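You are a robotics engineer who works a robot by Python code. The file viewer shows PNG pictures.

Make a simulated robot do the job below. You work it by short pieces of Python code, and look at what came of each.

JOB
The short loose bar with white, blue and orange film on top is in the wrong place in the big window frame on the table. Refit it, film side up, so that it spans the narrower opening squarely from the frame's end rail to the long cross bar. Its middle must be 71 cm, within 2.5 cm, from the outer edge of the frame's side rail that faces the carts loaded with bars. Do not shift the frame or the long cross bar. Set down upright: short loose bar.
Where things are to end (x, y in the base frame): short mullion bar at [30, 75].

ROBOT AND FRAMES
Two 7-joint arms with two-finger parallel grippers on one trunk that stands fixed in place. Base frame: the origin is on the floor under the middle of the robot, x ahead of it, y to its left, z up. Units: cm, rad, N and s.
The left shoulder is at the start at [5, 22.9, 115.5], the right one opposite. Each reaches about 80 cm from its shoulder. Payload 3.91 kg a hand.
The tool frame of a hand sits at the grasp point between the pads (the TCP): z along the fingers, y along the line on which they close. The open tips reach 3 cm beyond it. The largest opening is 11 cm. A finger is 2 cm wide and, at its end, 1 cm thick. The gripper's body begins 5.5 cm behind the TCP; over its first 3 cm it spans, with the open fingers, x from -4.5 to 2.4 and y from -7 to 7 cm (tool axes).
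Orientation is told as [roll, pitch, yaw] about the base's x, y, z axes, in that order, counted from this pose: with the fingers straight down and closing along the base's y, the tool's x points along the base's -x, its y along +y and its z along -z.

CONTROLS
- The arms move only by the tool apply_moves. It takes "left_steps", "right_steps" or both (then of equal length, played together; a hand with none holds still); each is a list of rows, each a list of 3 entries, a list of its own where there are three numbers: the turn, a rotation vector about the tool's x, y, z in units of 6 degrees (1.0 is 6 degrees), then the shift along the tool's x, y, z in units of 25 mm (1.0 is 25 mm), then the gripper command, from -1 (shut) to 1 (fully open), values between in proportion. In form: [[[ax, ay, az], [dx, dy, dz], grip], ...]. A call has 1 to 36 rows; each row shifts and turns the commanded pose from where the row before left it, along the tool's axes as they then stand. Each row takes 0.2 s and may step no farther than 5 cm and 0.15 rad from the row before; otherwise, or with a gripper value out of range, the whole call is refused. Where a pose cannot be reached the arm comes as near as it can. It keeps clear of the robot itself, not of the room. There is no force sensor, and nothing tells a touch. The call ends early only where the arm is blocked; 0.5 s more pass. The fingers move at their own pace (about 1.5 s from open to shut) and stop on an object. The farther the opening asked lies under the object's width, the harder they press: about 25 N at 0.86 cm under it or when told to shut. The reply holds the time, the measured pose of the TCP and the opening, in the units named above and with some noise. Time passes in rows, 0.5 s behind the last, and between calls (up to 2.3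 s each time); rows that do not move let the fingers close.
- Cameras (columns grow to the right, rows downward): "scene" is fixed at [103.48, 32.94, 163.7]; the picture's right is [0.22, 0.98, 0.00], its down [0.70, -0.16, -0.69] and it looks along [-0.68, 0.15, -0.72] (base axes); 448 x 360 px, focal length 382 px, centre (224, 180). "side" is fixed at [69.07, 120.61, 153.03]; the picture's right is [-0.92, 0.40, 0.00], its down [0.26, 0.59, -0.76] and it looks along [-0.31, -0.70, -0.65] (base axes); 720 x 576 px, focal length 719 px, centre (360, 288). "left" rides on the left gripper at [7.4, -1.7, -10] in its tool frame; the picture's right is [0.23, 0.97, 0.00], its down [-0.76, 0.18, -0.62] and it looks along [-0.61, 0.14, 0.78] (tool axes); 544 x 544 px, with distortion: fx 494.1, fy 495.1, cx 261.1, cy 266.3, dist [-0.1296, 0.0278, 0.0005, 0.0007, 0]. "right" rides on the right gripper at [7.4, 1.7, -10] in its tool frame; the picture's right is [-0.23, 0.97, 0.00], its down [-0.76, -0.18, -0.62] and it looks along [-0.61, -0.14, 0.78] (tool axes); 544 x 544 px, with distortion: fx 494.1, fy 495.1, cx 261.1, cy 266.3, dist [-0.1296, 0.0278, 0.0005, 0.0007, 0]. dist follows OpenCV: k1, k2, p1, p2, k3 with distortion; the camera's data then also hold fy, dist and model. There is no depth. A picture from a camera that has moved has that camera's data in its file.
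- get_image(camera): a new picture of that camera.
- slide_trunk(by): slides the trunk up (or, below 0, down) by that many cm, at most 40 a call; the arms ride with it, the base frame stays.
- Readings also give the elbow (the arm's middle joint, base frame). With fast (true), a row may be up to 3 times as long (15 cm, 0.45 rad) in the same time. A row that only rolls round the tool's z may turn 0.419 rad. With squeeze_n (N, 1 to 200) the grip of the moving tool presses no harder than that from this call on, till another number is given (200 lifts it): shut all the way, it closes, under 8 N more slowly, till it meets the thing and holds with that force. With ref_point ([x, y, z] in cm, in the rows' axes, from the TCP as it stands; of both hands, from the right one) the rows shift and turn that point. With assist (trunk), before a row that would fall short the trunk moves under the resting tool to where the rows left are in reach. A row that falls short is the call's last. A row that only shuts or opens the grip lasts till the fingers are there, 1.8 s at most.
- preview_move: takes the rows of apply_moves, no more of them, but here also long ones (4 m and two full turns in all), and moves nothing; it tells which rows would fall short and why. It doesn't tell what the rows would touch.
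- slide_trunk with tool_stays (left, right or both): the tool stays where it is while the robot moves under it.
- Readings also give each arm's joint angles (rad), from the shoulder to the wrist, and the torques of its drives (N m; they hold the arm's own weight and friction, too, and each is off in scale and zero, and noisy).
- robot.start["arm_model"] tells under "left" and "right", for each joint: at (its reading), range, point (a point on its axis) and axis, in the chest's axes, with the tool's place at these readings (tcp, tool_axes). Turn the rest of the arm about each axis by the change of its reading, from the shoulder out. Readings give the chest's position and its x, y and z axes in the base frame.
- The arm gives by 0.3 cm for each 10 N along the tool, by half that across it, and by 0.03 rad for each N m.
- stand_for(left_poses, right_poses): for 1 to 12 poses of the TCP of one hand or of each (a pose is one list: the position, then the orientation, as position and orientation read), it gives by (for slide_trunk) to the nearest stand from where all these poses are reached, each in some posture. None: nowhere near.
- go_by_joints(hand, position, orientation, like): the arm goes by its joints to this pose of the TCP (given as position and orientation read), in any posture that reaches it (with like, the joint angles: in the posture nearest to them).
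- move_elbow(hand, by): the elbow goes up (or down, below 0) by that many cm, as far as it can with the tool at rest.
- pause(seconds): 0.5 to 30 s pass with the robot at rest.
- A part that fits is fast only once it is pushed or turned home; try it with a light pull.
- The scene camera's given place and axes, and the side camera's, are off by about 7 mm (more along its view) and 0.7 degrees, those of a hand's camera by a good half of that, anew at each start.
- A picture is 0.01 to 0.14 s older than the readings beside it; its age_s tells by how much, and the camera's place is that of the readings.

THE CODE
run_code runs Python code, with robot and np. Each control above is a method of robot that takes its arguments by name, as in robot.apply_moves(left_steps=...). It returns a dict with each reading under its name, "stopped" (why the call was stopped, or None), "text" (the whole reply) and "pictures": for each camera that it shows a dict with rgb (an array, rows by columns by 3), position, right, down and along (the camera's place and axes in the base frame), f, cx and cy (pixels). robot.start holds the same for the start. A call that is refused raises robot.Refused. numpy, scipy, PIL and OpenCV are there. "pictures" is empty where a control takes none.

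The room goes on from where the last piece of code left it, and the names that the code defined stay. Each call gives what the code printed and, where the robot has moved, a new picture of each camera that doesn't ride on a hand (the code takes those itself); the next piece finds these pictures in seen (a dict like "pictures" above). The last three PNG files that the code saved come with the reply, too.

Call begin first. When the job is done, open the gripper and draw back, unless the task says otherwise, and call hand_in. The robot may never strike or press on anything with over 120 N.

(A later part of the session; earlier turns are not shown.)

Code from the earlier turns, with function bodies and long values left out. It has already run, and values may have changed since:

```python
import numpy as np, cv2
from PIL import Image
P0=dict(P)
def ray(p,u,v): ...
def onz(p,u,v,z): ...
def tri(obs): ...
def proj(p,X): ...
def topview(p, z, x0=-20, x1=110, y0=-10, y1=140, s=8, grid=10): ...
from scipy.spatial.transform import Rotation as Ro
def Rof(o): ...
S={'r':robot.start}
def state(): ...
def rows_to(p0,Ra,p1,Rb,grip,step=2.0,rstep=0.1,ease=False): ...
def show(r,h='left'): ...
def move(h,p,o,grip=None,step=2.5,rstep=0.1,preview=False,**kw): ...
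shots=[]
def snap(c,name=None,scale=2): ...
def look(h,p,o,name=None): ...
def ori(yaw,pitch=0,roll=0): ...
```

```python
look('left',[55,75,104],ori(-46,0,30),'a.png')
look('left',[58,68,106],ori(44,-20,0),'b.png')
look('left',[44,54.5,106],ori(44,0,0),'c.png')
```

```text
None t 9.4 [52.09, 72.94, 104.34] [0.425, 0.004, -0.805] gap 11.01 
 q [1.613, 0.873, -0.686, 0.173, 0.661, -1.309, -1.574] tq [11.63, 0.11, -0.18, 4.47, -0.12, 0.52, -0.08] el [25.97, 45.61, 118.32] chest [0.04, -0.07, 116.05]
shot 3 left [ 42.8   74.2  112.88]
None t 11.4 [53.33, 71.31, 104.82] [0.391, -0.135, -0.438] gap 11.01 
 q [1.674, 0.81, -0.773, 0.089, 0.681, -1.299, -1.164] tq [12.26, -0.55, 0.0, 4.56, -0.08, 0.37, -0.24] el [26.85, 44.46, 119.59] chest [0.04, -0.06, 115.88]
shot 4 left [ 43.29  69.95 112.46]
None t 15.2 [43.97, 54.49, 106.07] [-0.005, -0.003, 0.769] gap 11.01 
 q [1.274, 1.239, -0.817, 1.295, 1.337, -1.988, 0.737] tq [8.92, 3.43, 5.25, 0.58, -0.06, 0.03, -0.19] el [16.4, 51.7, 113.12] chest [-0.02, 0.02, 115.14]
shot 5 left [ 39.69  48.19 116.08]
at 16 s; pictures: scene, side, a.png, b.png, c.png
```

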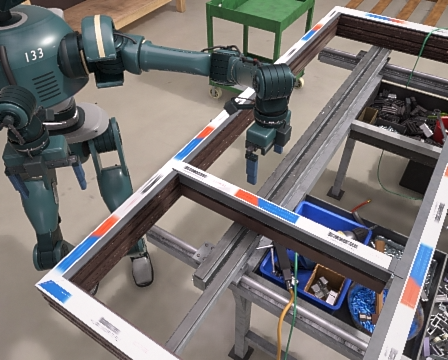

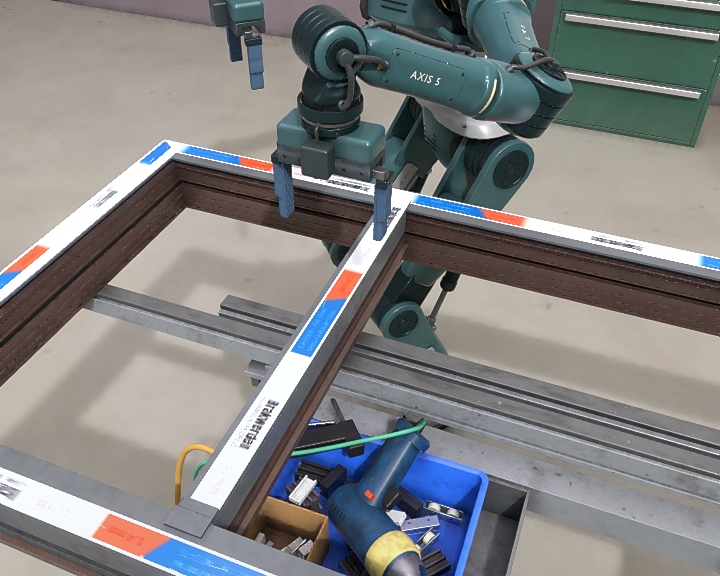

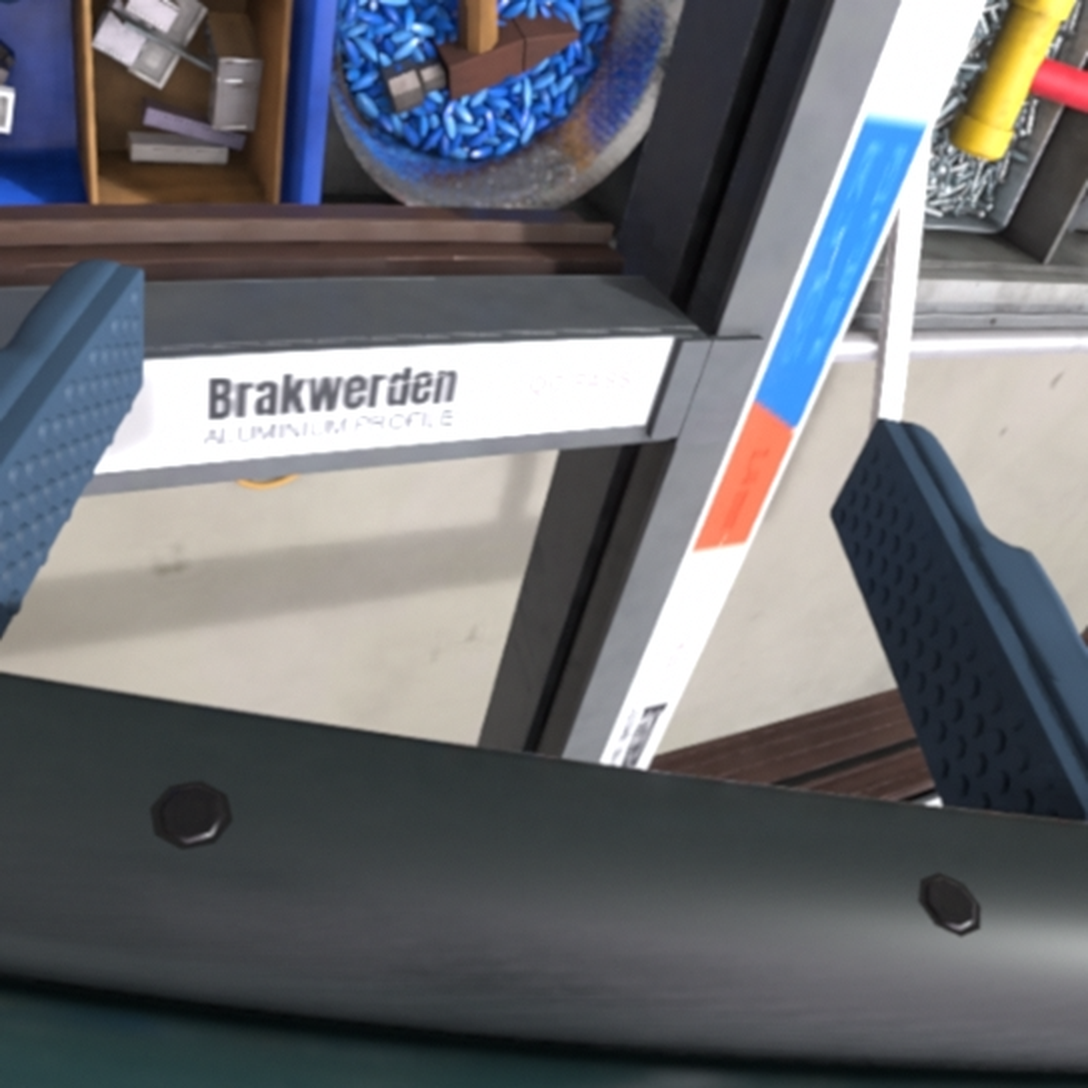

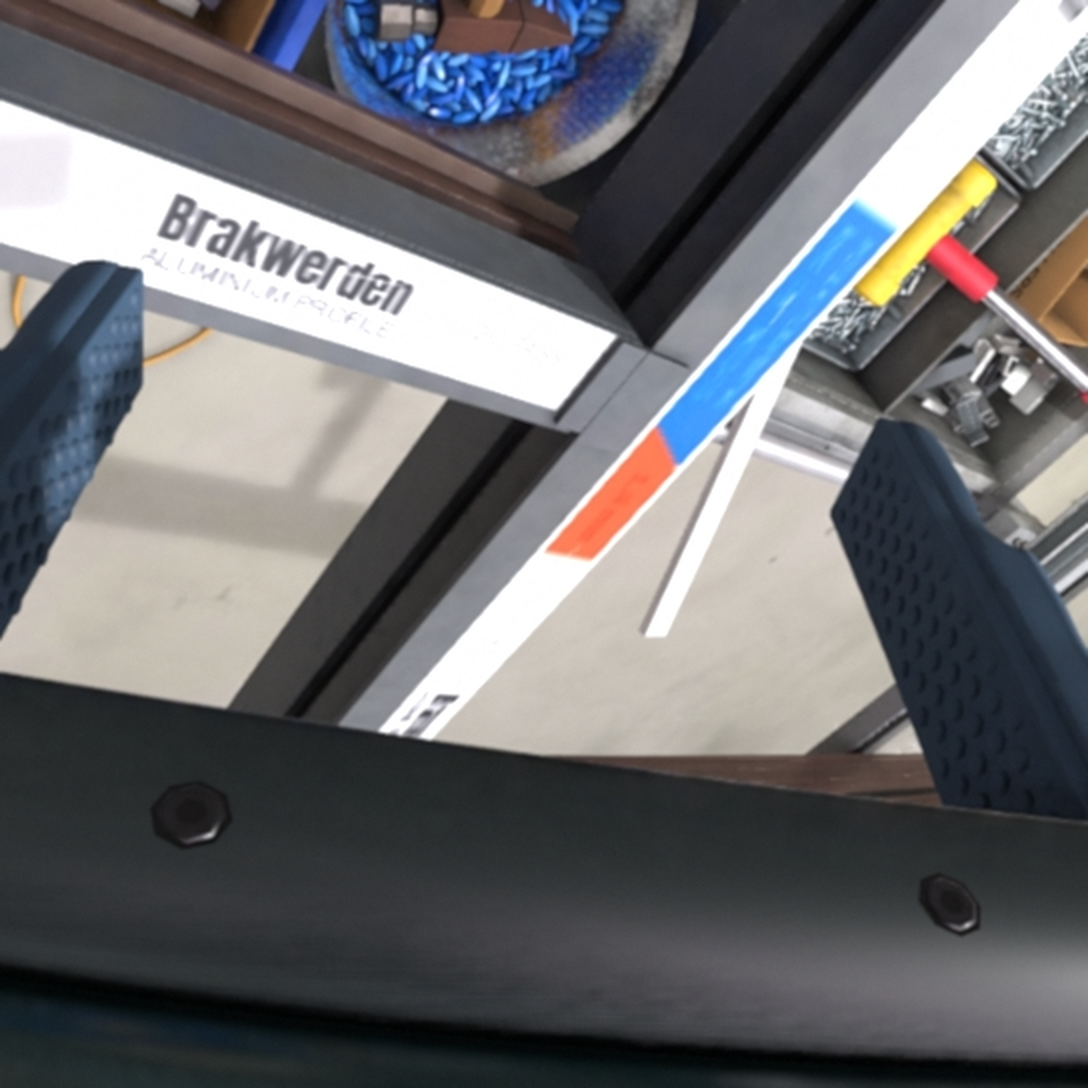

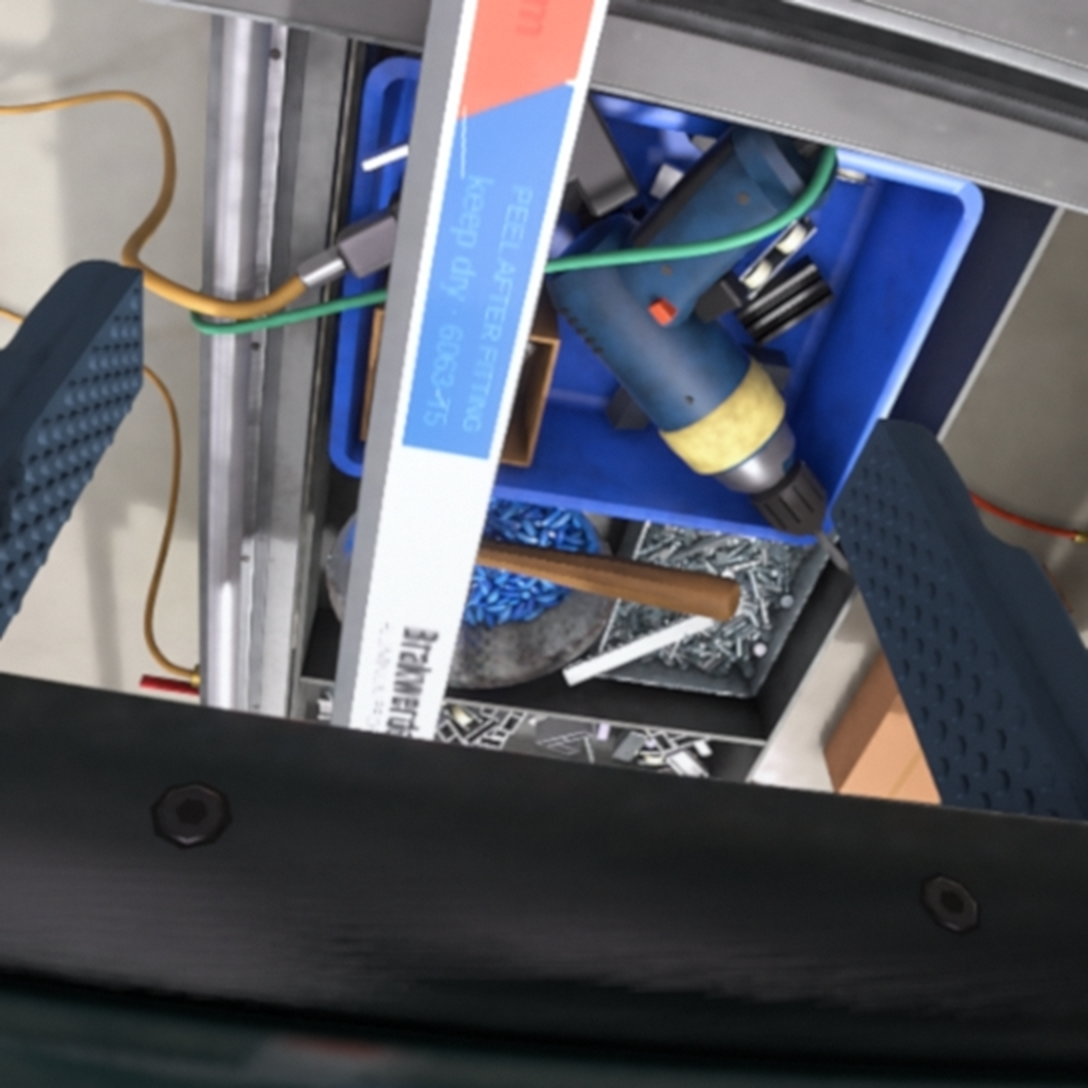

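```python
look('left',[29,39,106],ori(44,0,0),'a.png')
look('left',[44,54.5,106],ori(44,-25,0),'b.png')
look('left',[33,70,106],ori(44,-25,0),'c.png')
```

```text
None t 17.9 [28.87, 39.07, 106.02] [-0.001, 0.0, 0.766] gap 11.01 
 q [1.096, 1.677, -0.752, 2.229, 1.827, -1.808, 1.37] tq [3.75, 4.36, 4.79, -2.07, 0.11, -0.05, -0.17] el [4.17, 53.84, 117.21] chest [-0.02, 0.02, 115.14]
shot 6 left [ 24.85  32.67 116.18]
None t 20.5 [44.35, 54.42, 105.94] [0.003, -0.429, 0.767] gap 11.01 
 q [1.052, 1.438, -0.744, 1.703, 1.183, -1.646, 0.93] tq [7.62, 6.74, 5.77, 0.17, -0.42, 0.34, -0.09] el [10.35, 53.36, 113.63] chest [-0.02, 0.03, 115.14]
shot 7 left [ 37.65  45.52 112.04]
None t 23.1 [32.78, 69.98, 106.19] [0.003, -0.431, 0.767] gap 11.01 
 q [1.002, 1.861, -0.929, 1.478, 1.525, -1.288, 0.461] tq [3.19, 9.05, 5.72, -1.03, -0.24, 0.45, -0.07] el [-0.6, 53.25, 120.13] chest [-0.01, 0.06, 115.0]
shot 8 left [ 26.23  61.21 112.36]
at 24 s; pictures: scene, side, a.png, b.png, c.png
```

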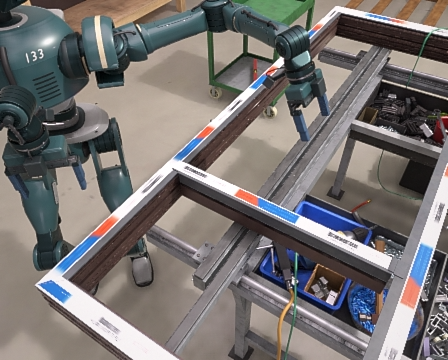

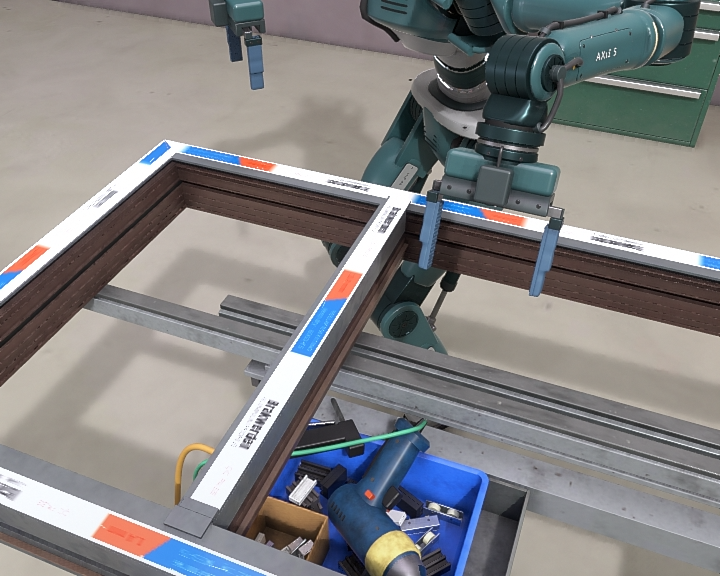

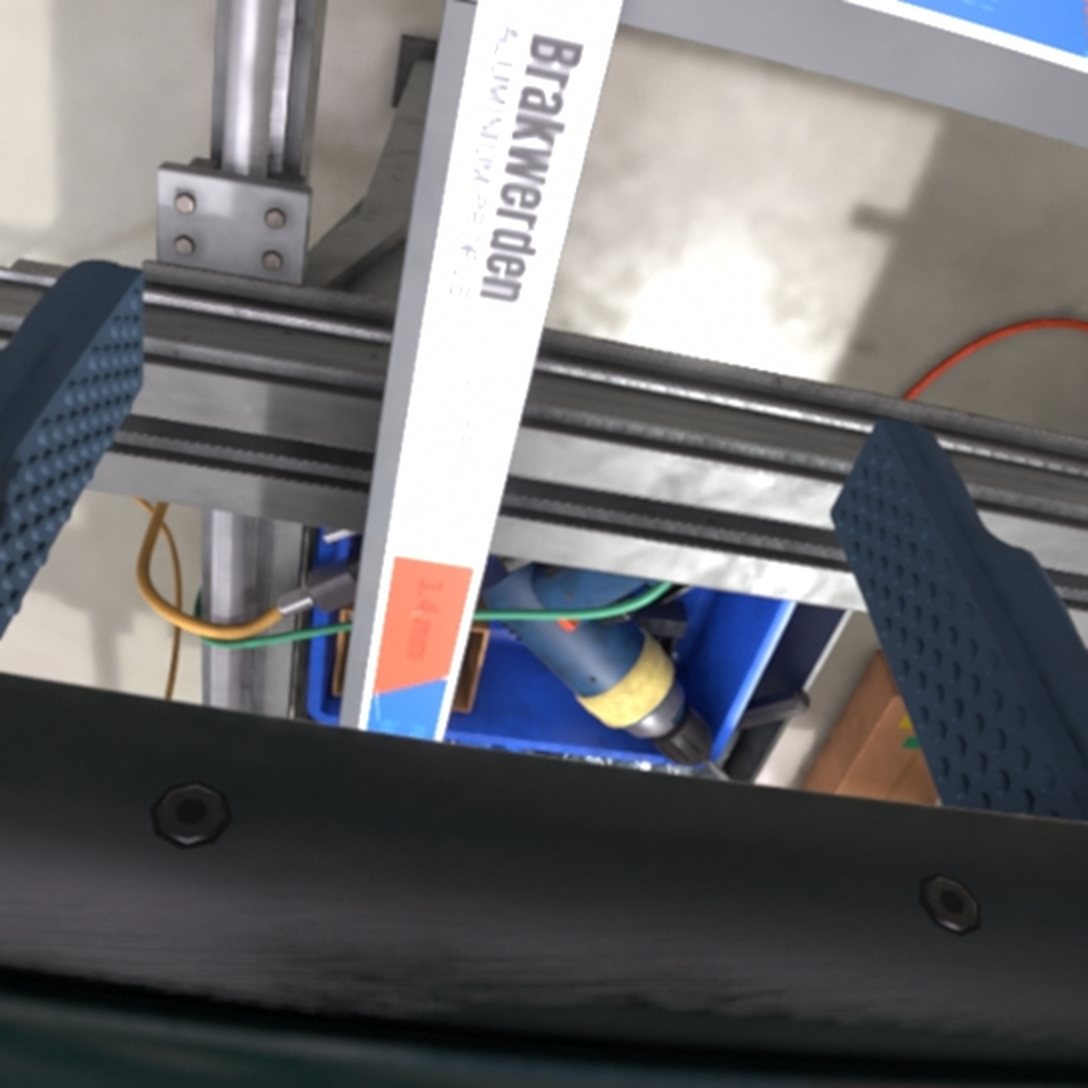

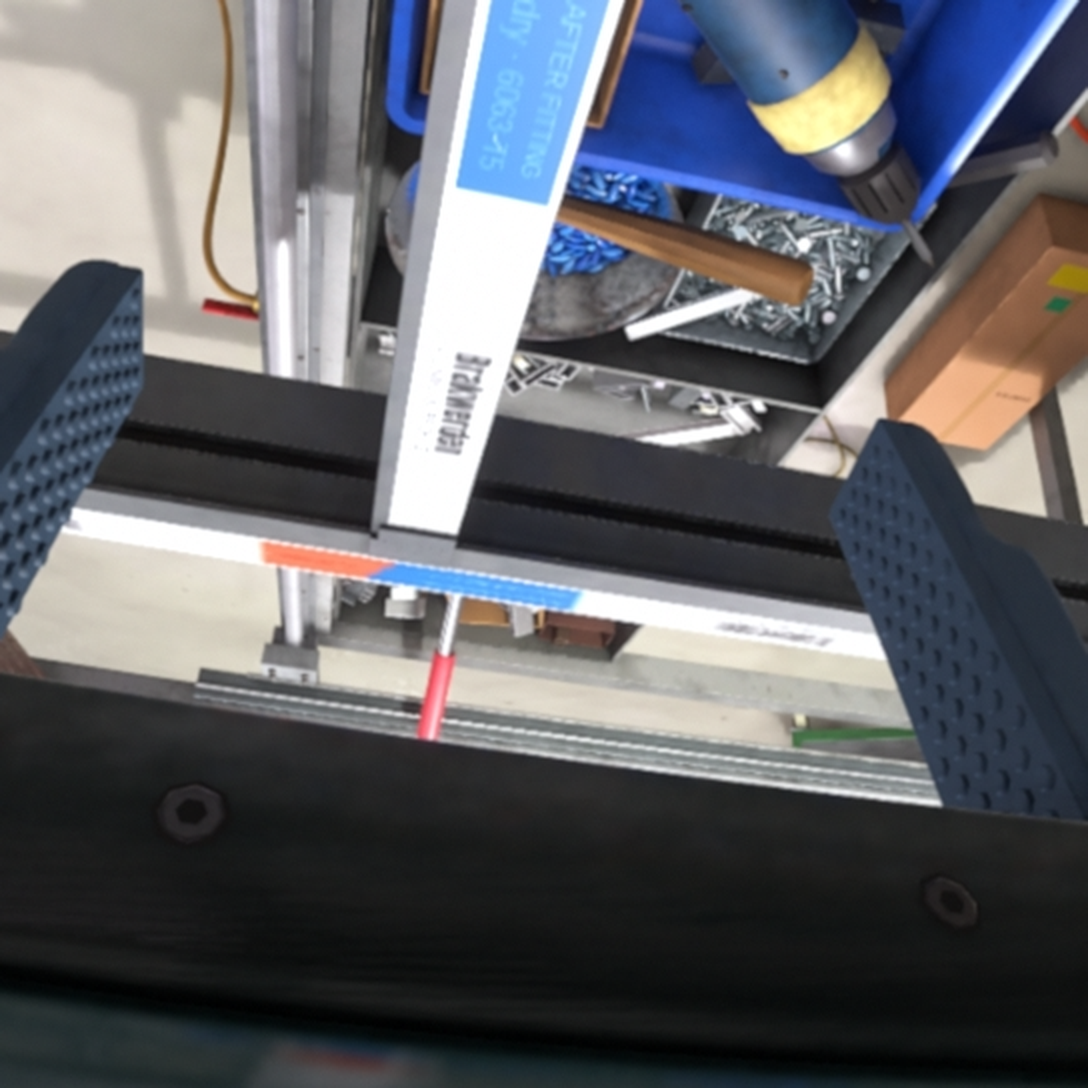

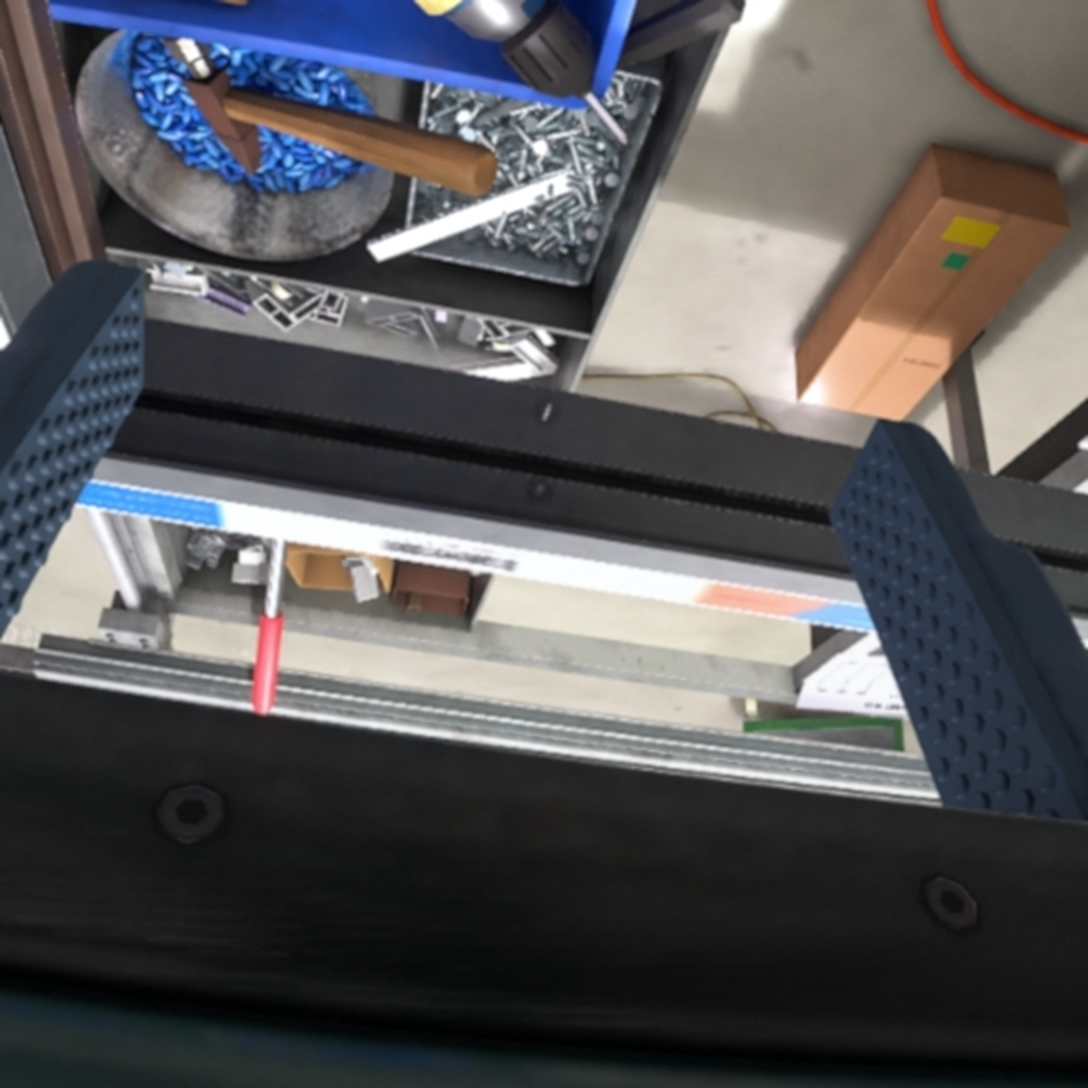

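```python
print(onz(shots[8],272,205,84),onz(shots[8],269,243,88))
o=ori(44,-35,0)
print(move('left',[41,83,97],o,preview=True))
```

```text
[50.7236448  94.85492994 84.        ] [51.1182312  95.52649499 88.        ]
every row is in reach
at 24 s; pictures: scene, side
```

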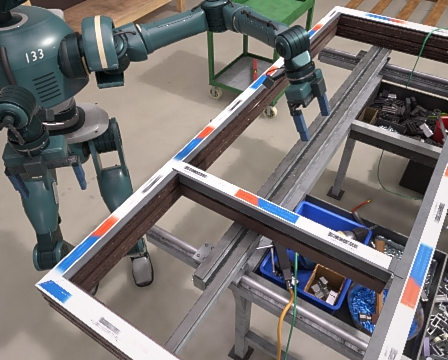

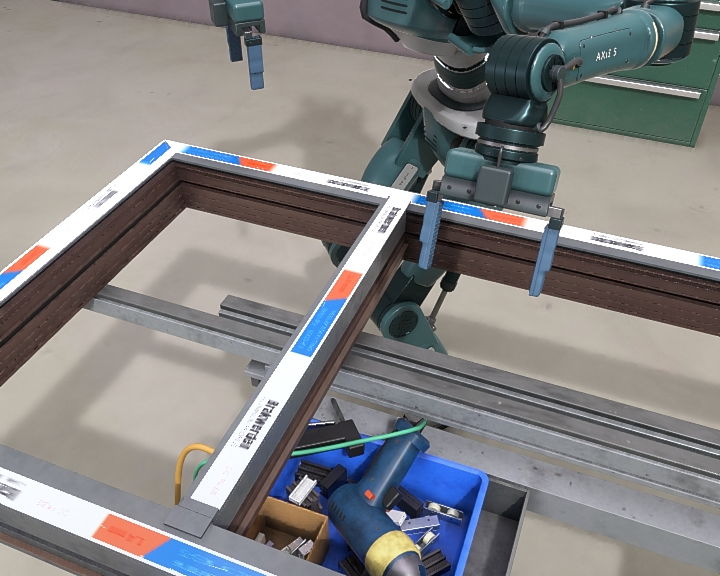

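```python
look('left',[41,81,100],ori(44,-35,0),'a.png')
look('left',[20,70,106],ori(-46,0,0),'b.png')
look('left',[13,60,106],ori(-46,0,0),'c.png')
```

```text
None t 25.4 [41.08, 80.92, 100.15] [-0.008, -0.617, 0.772] gap 11.01 
 q [1.07, 1.421, -0.885, 0.78, 1.326, -1.042, 0.11] tq [6.12, 9.6, 3.99, 0.63, -0.15, 0.67, -0.05] el [10.86, 53.65, 113.51] chest [0.03, 0.04, 115.31]
shot 9 left [ 33.82  71.59 104.12]
None t 29.7 [20.1, 69.89, 105.93] [0.002, 0.003, -0.801] gap 11.01 
 q [1.026, 1.984, -1.021, 1.34, 1.761, -1.66, -1.379] tq [0.24, 8.1, 5.99, -1.93, -0.06, -0.08, -0.1] el [-3.78, 51.96, 122.16] chest [0.04, 0.05, 115.27]
shot 10 left [ 13.94  74.   116.05]
None t 31.6 [13.01, 59.95, 106.03] [0.004, 0.003, -0.799] gap 11.01 
 q [1.168, 2.356, -1.176, 1.883, 1.866, -1.578, -1.213] tq [-3.37, 4.65, 5.93, -2.5, 0.03, -0.05, -0.17] el [-13.87, 46.22, 124.25] chest [0.04, 0.06, 115.27]
shot 11 left [  6.72  64.13 116.04]
at 32 s; pictures: scene, side, a.png, b.png, c.png
```

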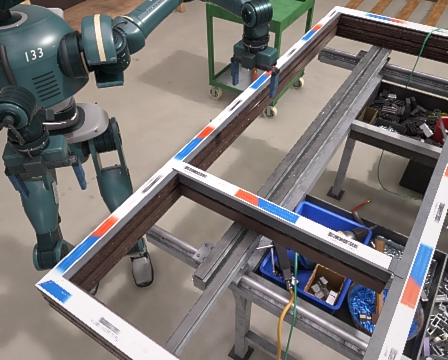

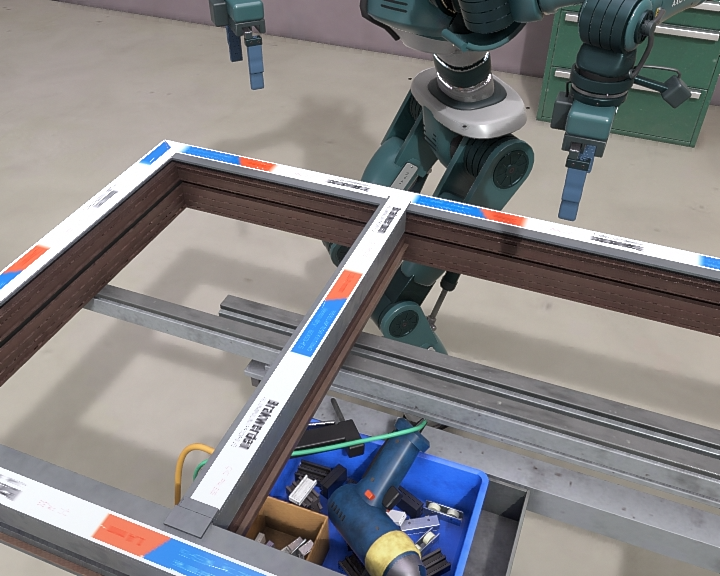

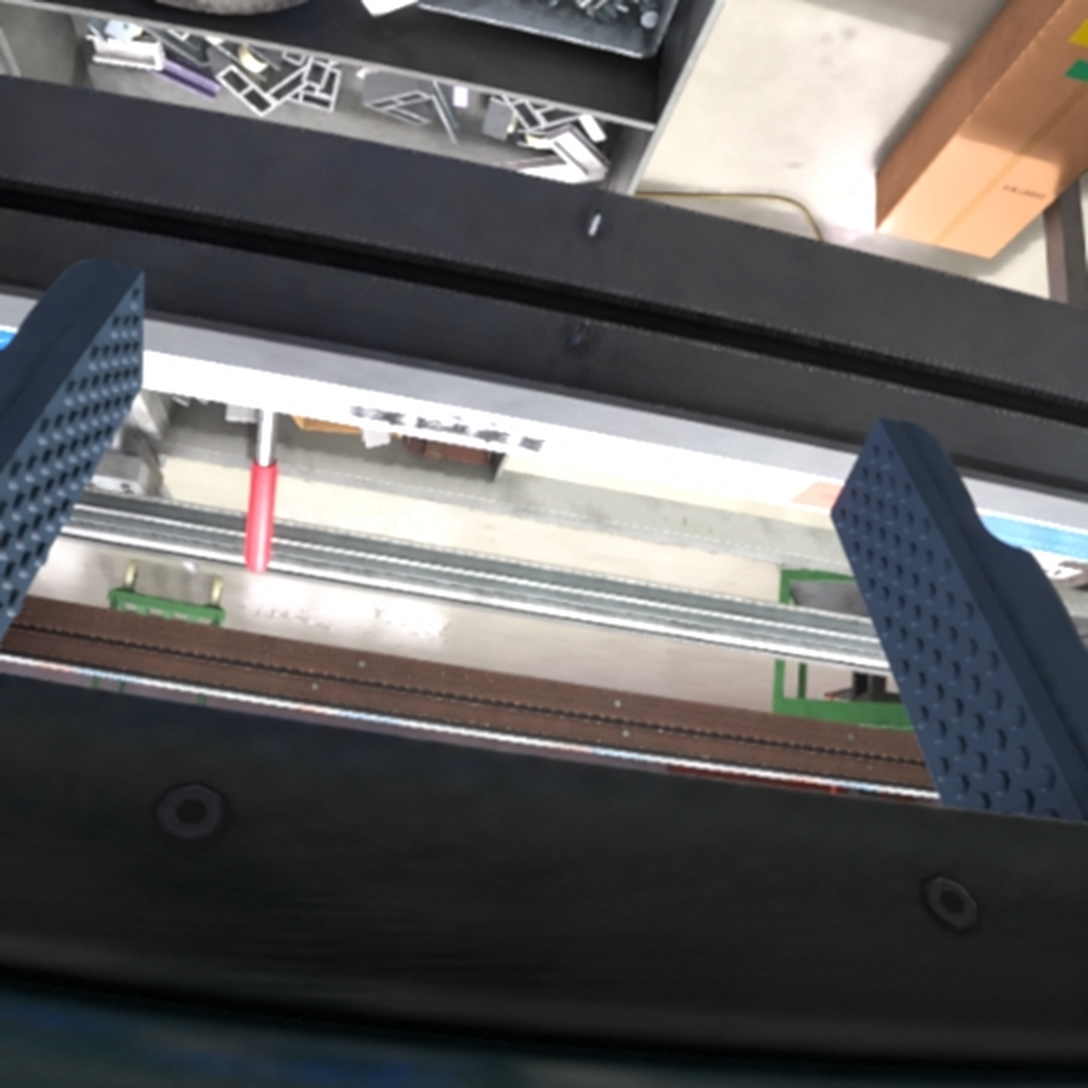

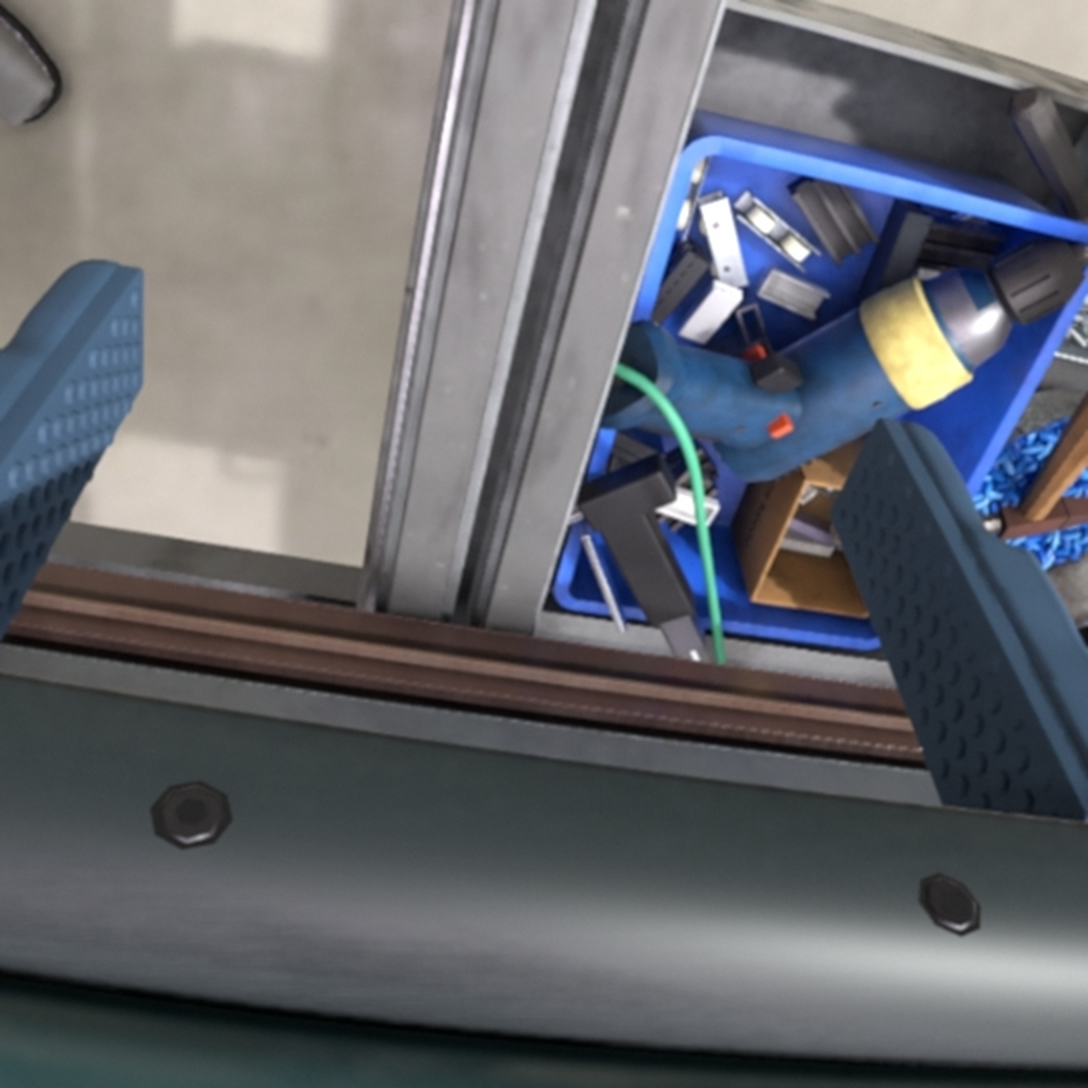

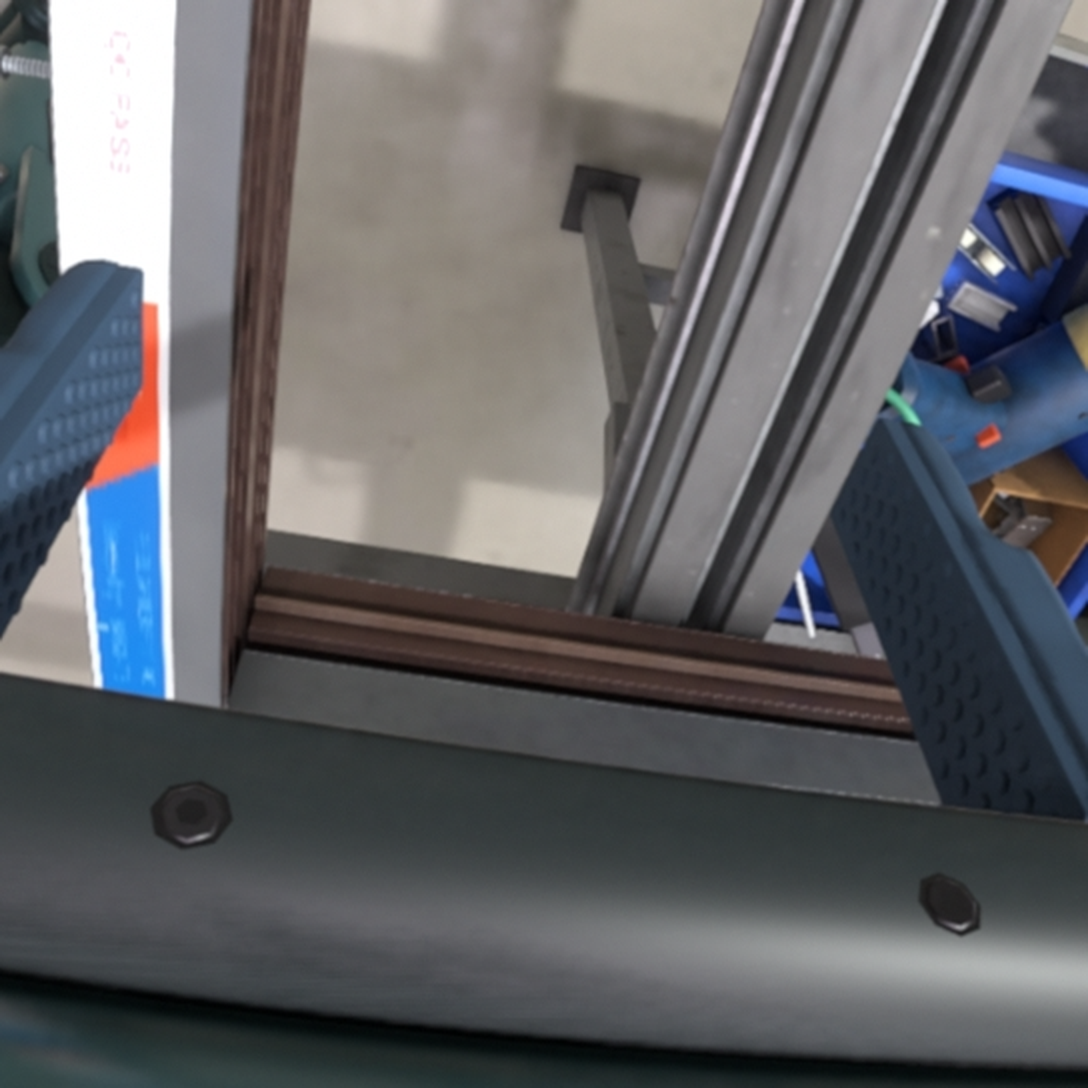

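```python
from scipy.optimize import least_squares
shots.append(P0['left']); iL0=len(shots)-1
obs={
'A':{0:(779,540),1:(1005,536),6:(395,557),iL0:(526.5,414.5)},
'B':{0:(808,479),1:(1052,458),6:(472,568),iL0:(598.5,378.5)},
'C':{2:(353,436),5:(459,118),6:(373,696),iL0:(630.5,554.5)},
'D':{2:(315,355),5:(575,84),6:(447,678),iL0:(672.5,496.5)},
'E':{2:(670,493),5:(403,447),7:(457,187),iL0:(738.5,708.5)},
'F':{2:(696,425),5:(489,459),7:(549,205),iL0:(796.5,682.5)},
'railblue_in':{0:(185,345),1:(296,280)},
'tabN+':{0:(181,361),1:(290,297)},
'tabN-':{0:(182,456),1:(281,424)},
'filmF+':{3:(674,337),4:(616,334),7:(459,535)},
'filmF-':{3:(648,429),4:(555,412),7:(388,526)},
'tabF+':{3:(760,338),4:(688,367)},
'xo_in':{3:(694,551),4:(546,551),7:(262,541)},
'xo_out':{3:(746,543),4:(589,560),7:(265,561)},
'xb_in':{3:(868,117),4:(857,201),7:(583,593),8:(220,505)},
'xb_out':{3:(925,126),4:(895,228),7:(575,610),8:(220,527)},
'screw':{8:(546,410),9:(594,224)},
'redtip':{8:(262,712),9:(255,570)},
}
def corr(p,c):
    R=np.stack([p['right'],p['down'],p['along']],1).astype(float)
    U,_,Vt=np.linalg.svd(R);R=U@Vt
    q=dict(p);q['position']=np.array(p['position'])+R@c[:3]
    R=R@Ro.from_rotvec(c[3:6]).as_matrix()
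    q['right'],q['down'],q['along']=R.T
    return q
def BA(obs,verbose=True):
    names=list(obs); ids=sorted({i for n in names for i in obs[n]})
    X0=[tri([(shots[i],u/2-.25,v/2-.25) for i,(u,v) in obs[n].items()])[0] for n in names]
    def res(x):
        c=x[:6];X=x[6:6+3*len(names)].reshape(-1,3);d=x[6+3*len(names):].reshape(-1,6)
        cams={i:corr(corr(shots[i],c),d[k]) for k,i in enumerate(ids)}
        r=[c[:3]/0.3,c[3:]/0.006,(d[:,:3]/0.06).ravel(),(d[:,3:]/0.002).ravel()]
        for n,Xn in zip(names,X):
            for i,(u,v) in obs[n].items(): r.append((proj(cams[i],Xn)[0]-[u/2-.25,v/2-.25])/0.7)
        return np.concatenate(r)
    s=least_squares(res,np.r_[np.zeros(6),np.ravel(X0),np.zeros(6*len(ids))],loss='soft_l1')
    x=s.x;X=dict(zip(names,x[6:6+3*len(names)].reshape(-1,3)));d=x[6+3*len(names):].reshape(-1,6)
    cams={i:corr(corr(shots[i],x[:6]),d[k]) for k,i in enumerate(ids)}
    if verbose:
        print('corr',x[:6].round(4),'cost',s.cost)
        for n in names: print(n,X[n].round(2),[round(float(np.linalg.norm(proj(cams[i],X[n])[0]-[u/2-.25,v/2-.25])),1) for i,(u,v) in obs[n].items()])
    return x[:6],X,cams
cL,X,cams=BA(obs)
def ang(a,b): d=X[b]-X[a];return np.degrees(np.arctan2(d[1],d[0]))
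print(ang('tabN+','filmF+'),ang('tabN-','filmF-'),ang('A','E'),ang('B','F'),ang('xo_in','xb_in'))
```

```text
corr [ 0.0246  0.0306 -0.1855 -0.0041  0.0053  0.0043] cost 17.715236554280363
A [39.95 48.28 90.76] [0.7, 0.4, 0.3, 0.6]
B [38.08 50.14 90.74] [0.3, 0.3, 0.1, 0.6]
C [44.82 53.21 90.88] [0.6, 0.8, 0.4, 1.3]
D [41.98 54.03 90.84] [0.5, 0.6, 0.6, 0.8]
E [52.   60.35 90.83] [0.4, 0.5, 0.2, 0.1]
F [50.05 62.2  90.85] [0.7, 0.3, 0.3, 0.9]
railblue_in [23.65 36.83 90.71] [0.4, 0.3]
tabN+ [23.81 36.63 91.14] [0.5, 0.4]
tabN- [26.33 34.09 90.87] [0.3, 0.3]
filmF+ [65.24 78.   91.  ] [0.1, 0.1, 0.2]
filmF- [67.72 75.63 91.09] [0.6, 0.9, 0.3]
tabF+ [67.53 80.36 91.3 ] [0.4, 0.4]
xo_in [75.3  74.35 90.96] [0.3, 0.4, 0.2]
xo_out [77.06 76.13 90.99] [0.8, 0.8, 0.6]
xb_in [63.27 86.52 90.9 ] [0.7, 0.3, 0.8, 0.7]
xb_out [64.87 88.14 91.03] [0.4, 0.3, 0.4, 0.9]
screw [ 62.92 112.79  69.44] [0.2, 0.2]
redtip [108.04 128.75  84.45] [0.2, 0.2]
44.95672725830209 45.110656024369284 45.04589987563729 45.216833188754 134.6731270819698
at 32 s; pictures: none, as the robot has not moved
```

```python
shots.append(P0['right']); iR0=len(shots)-1; print(iR0)
for p,o in [([48,11,108],ori(-45,0,0)),([50,0,112],ori(-45,-50,0)),([40,20,108],ori(80,0,0))]:
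    print(move('right',p,o,preview=True))
look('right',[48,11,108],ori(-45,0,0),'a.png')
```

```text
13
every row is in reach
every row is in reach
every row is in reach
None t 34.1 [48.13, 10.94, 108.08] [-0.002, -0.002, -0.787] gap 11.01 
 q [1.723, -0.195, -1.368, 0.949, 1.592, -1.799, 1.95] tq [15.88, 2.9, 4.93, -0.52, -0.04, -0.02, -0.09] el [34.57, -15.05, 120.26] chest [0.03, 0.05, 115.26]
shot 14 right [ 44.11  17.36 117.91]
at 35 s; pictures: scene, side, a.png
```

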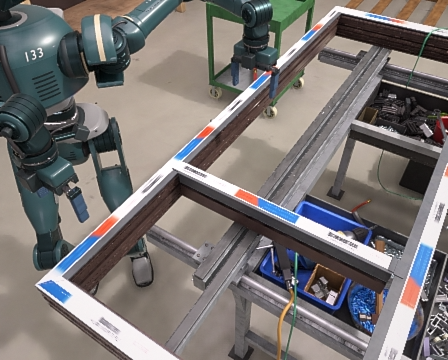

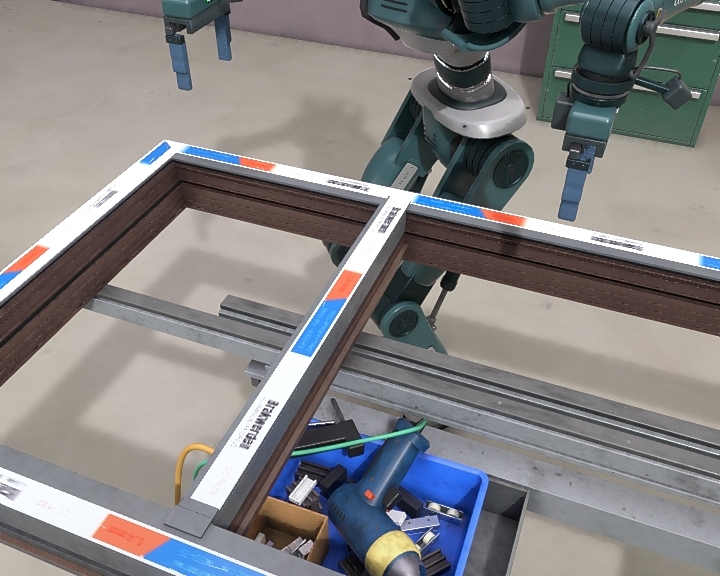

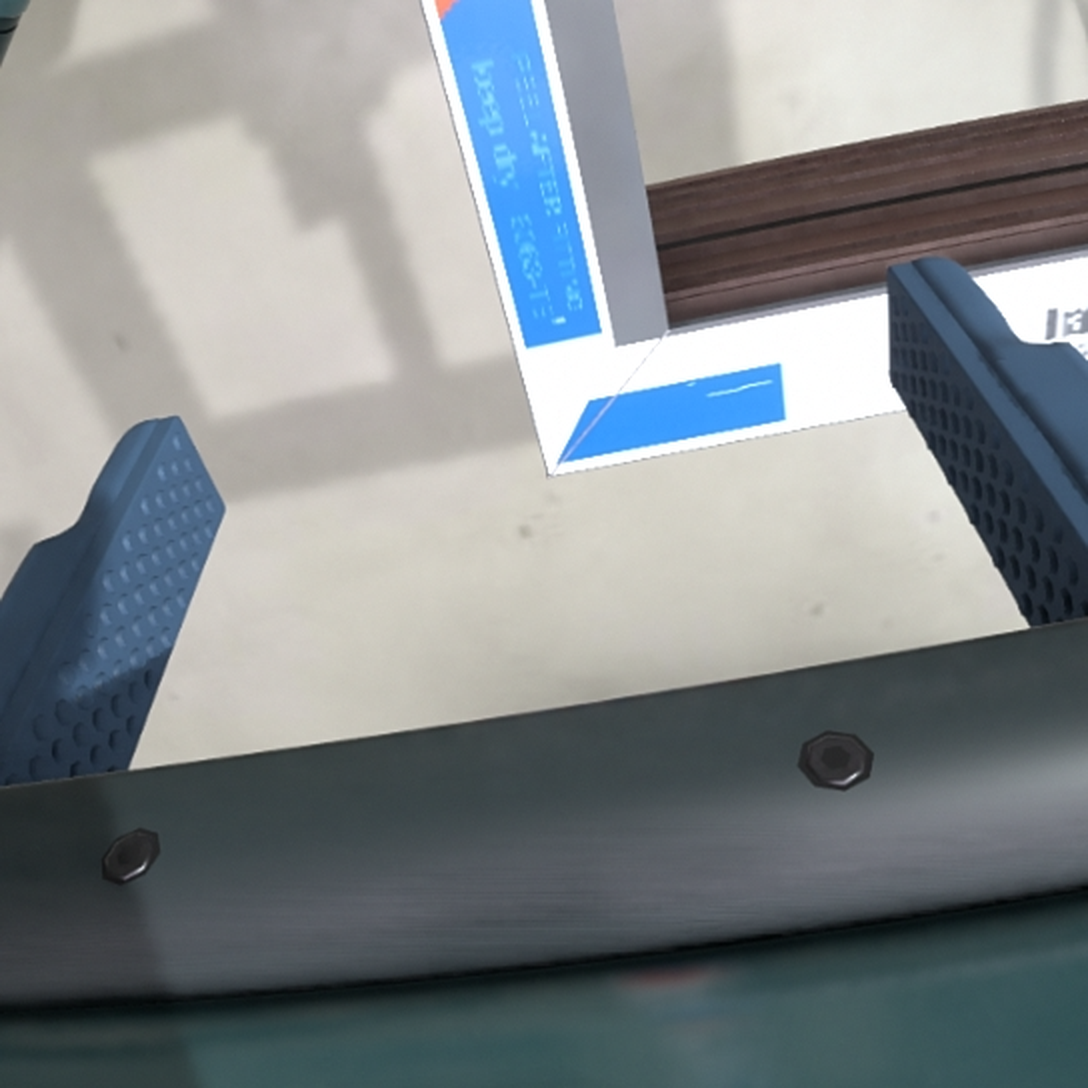

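```python
print(tri([(shots[14],551/2-.25,476/2-.25),(shots[13],213,297)]), onz(shots[14],551/2-.25,476/2-.25,90.8), onz(shots[13],213,297,90.8))
look('right',[52,0,114],ori(-45,-50,0),'a.png')
look('right',[52,0,114],ori(-10,-50,0),'b.png')
```

```text
(array([55.47,  1.03, 89.72]), [0.19, 0.19]) [55.14791727  1.46134731 90.8       ] [54.37500404  1.5550659  90.8       ]
None t 36.7 [51.98, -0.03, 114.13] [-0.008, -0.873, -0.777] gap 11.01 
 q [2.103, -0.105, -1.876, 1.316, 1.414, -1.822, 2.028] tq [14.6, 3.8, 5.09, -3.6, -0.67, -0.5, -0.04] el [31.66, -17.63, 130.19] chest [-0.08, 0.01, 115.41]
shot 15 right [ 44.34   9.98 114.76]
None t 39.1 [52.07, 0.02, 113.99] [-0.002, -0.873, -0.174] gap 11.01 
 q [2.145, 0.171, -1.845, 1.717, 1.237, -1.44, 1.745] tq [12.98, 2.4, 6.0, -3.95, -0.72, -0.22, -0.15] el [31.2, -26.28, 131.53] chest [-0.08, 0.01, 115.43]
shot 16 right [ 40.06   3.93 114.54]
at 40 s; pictures: scene, side, a.png, b.png
```

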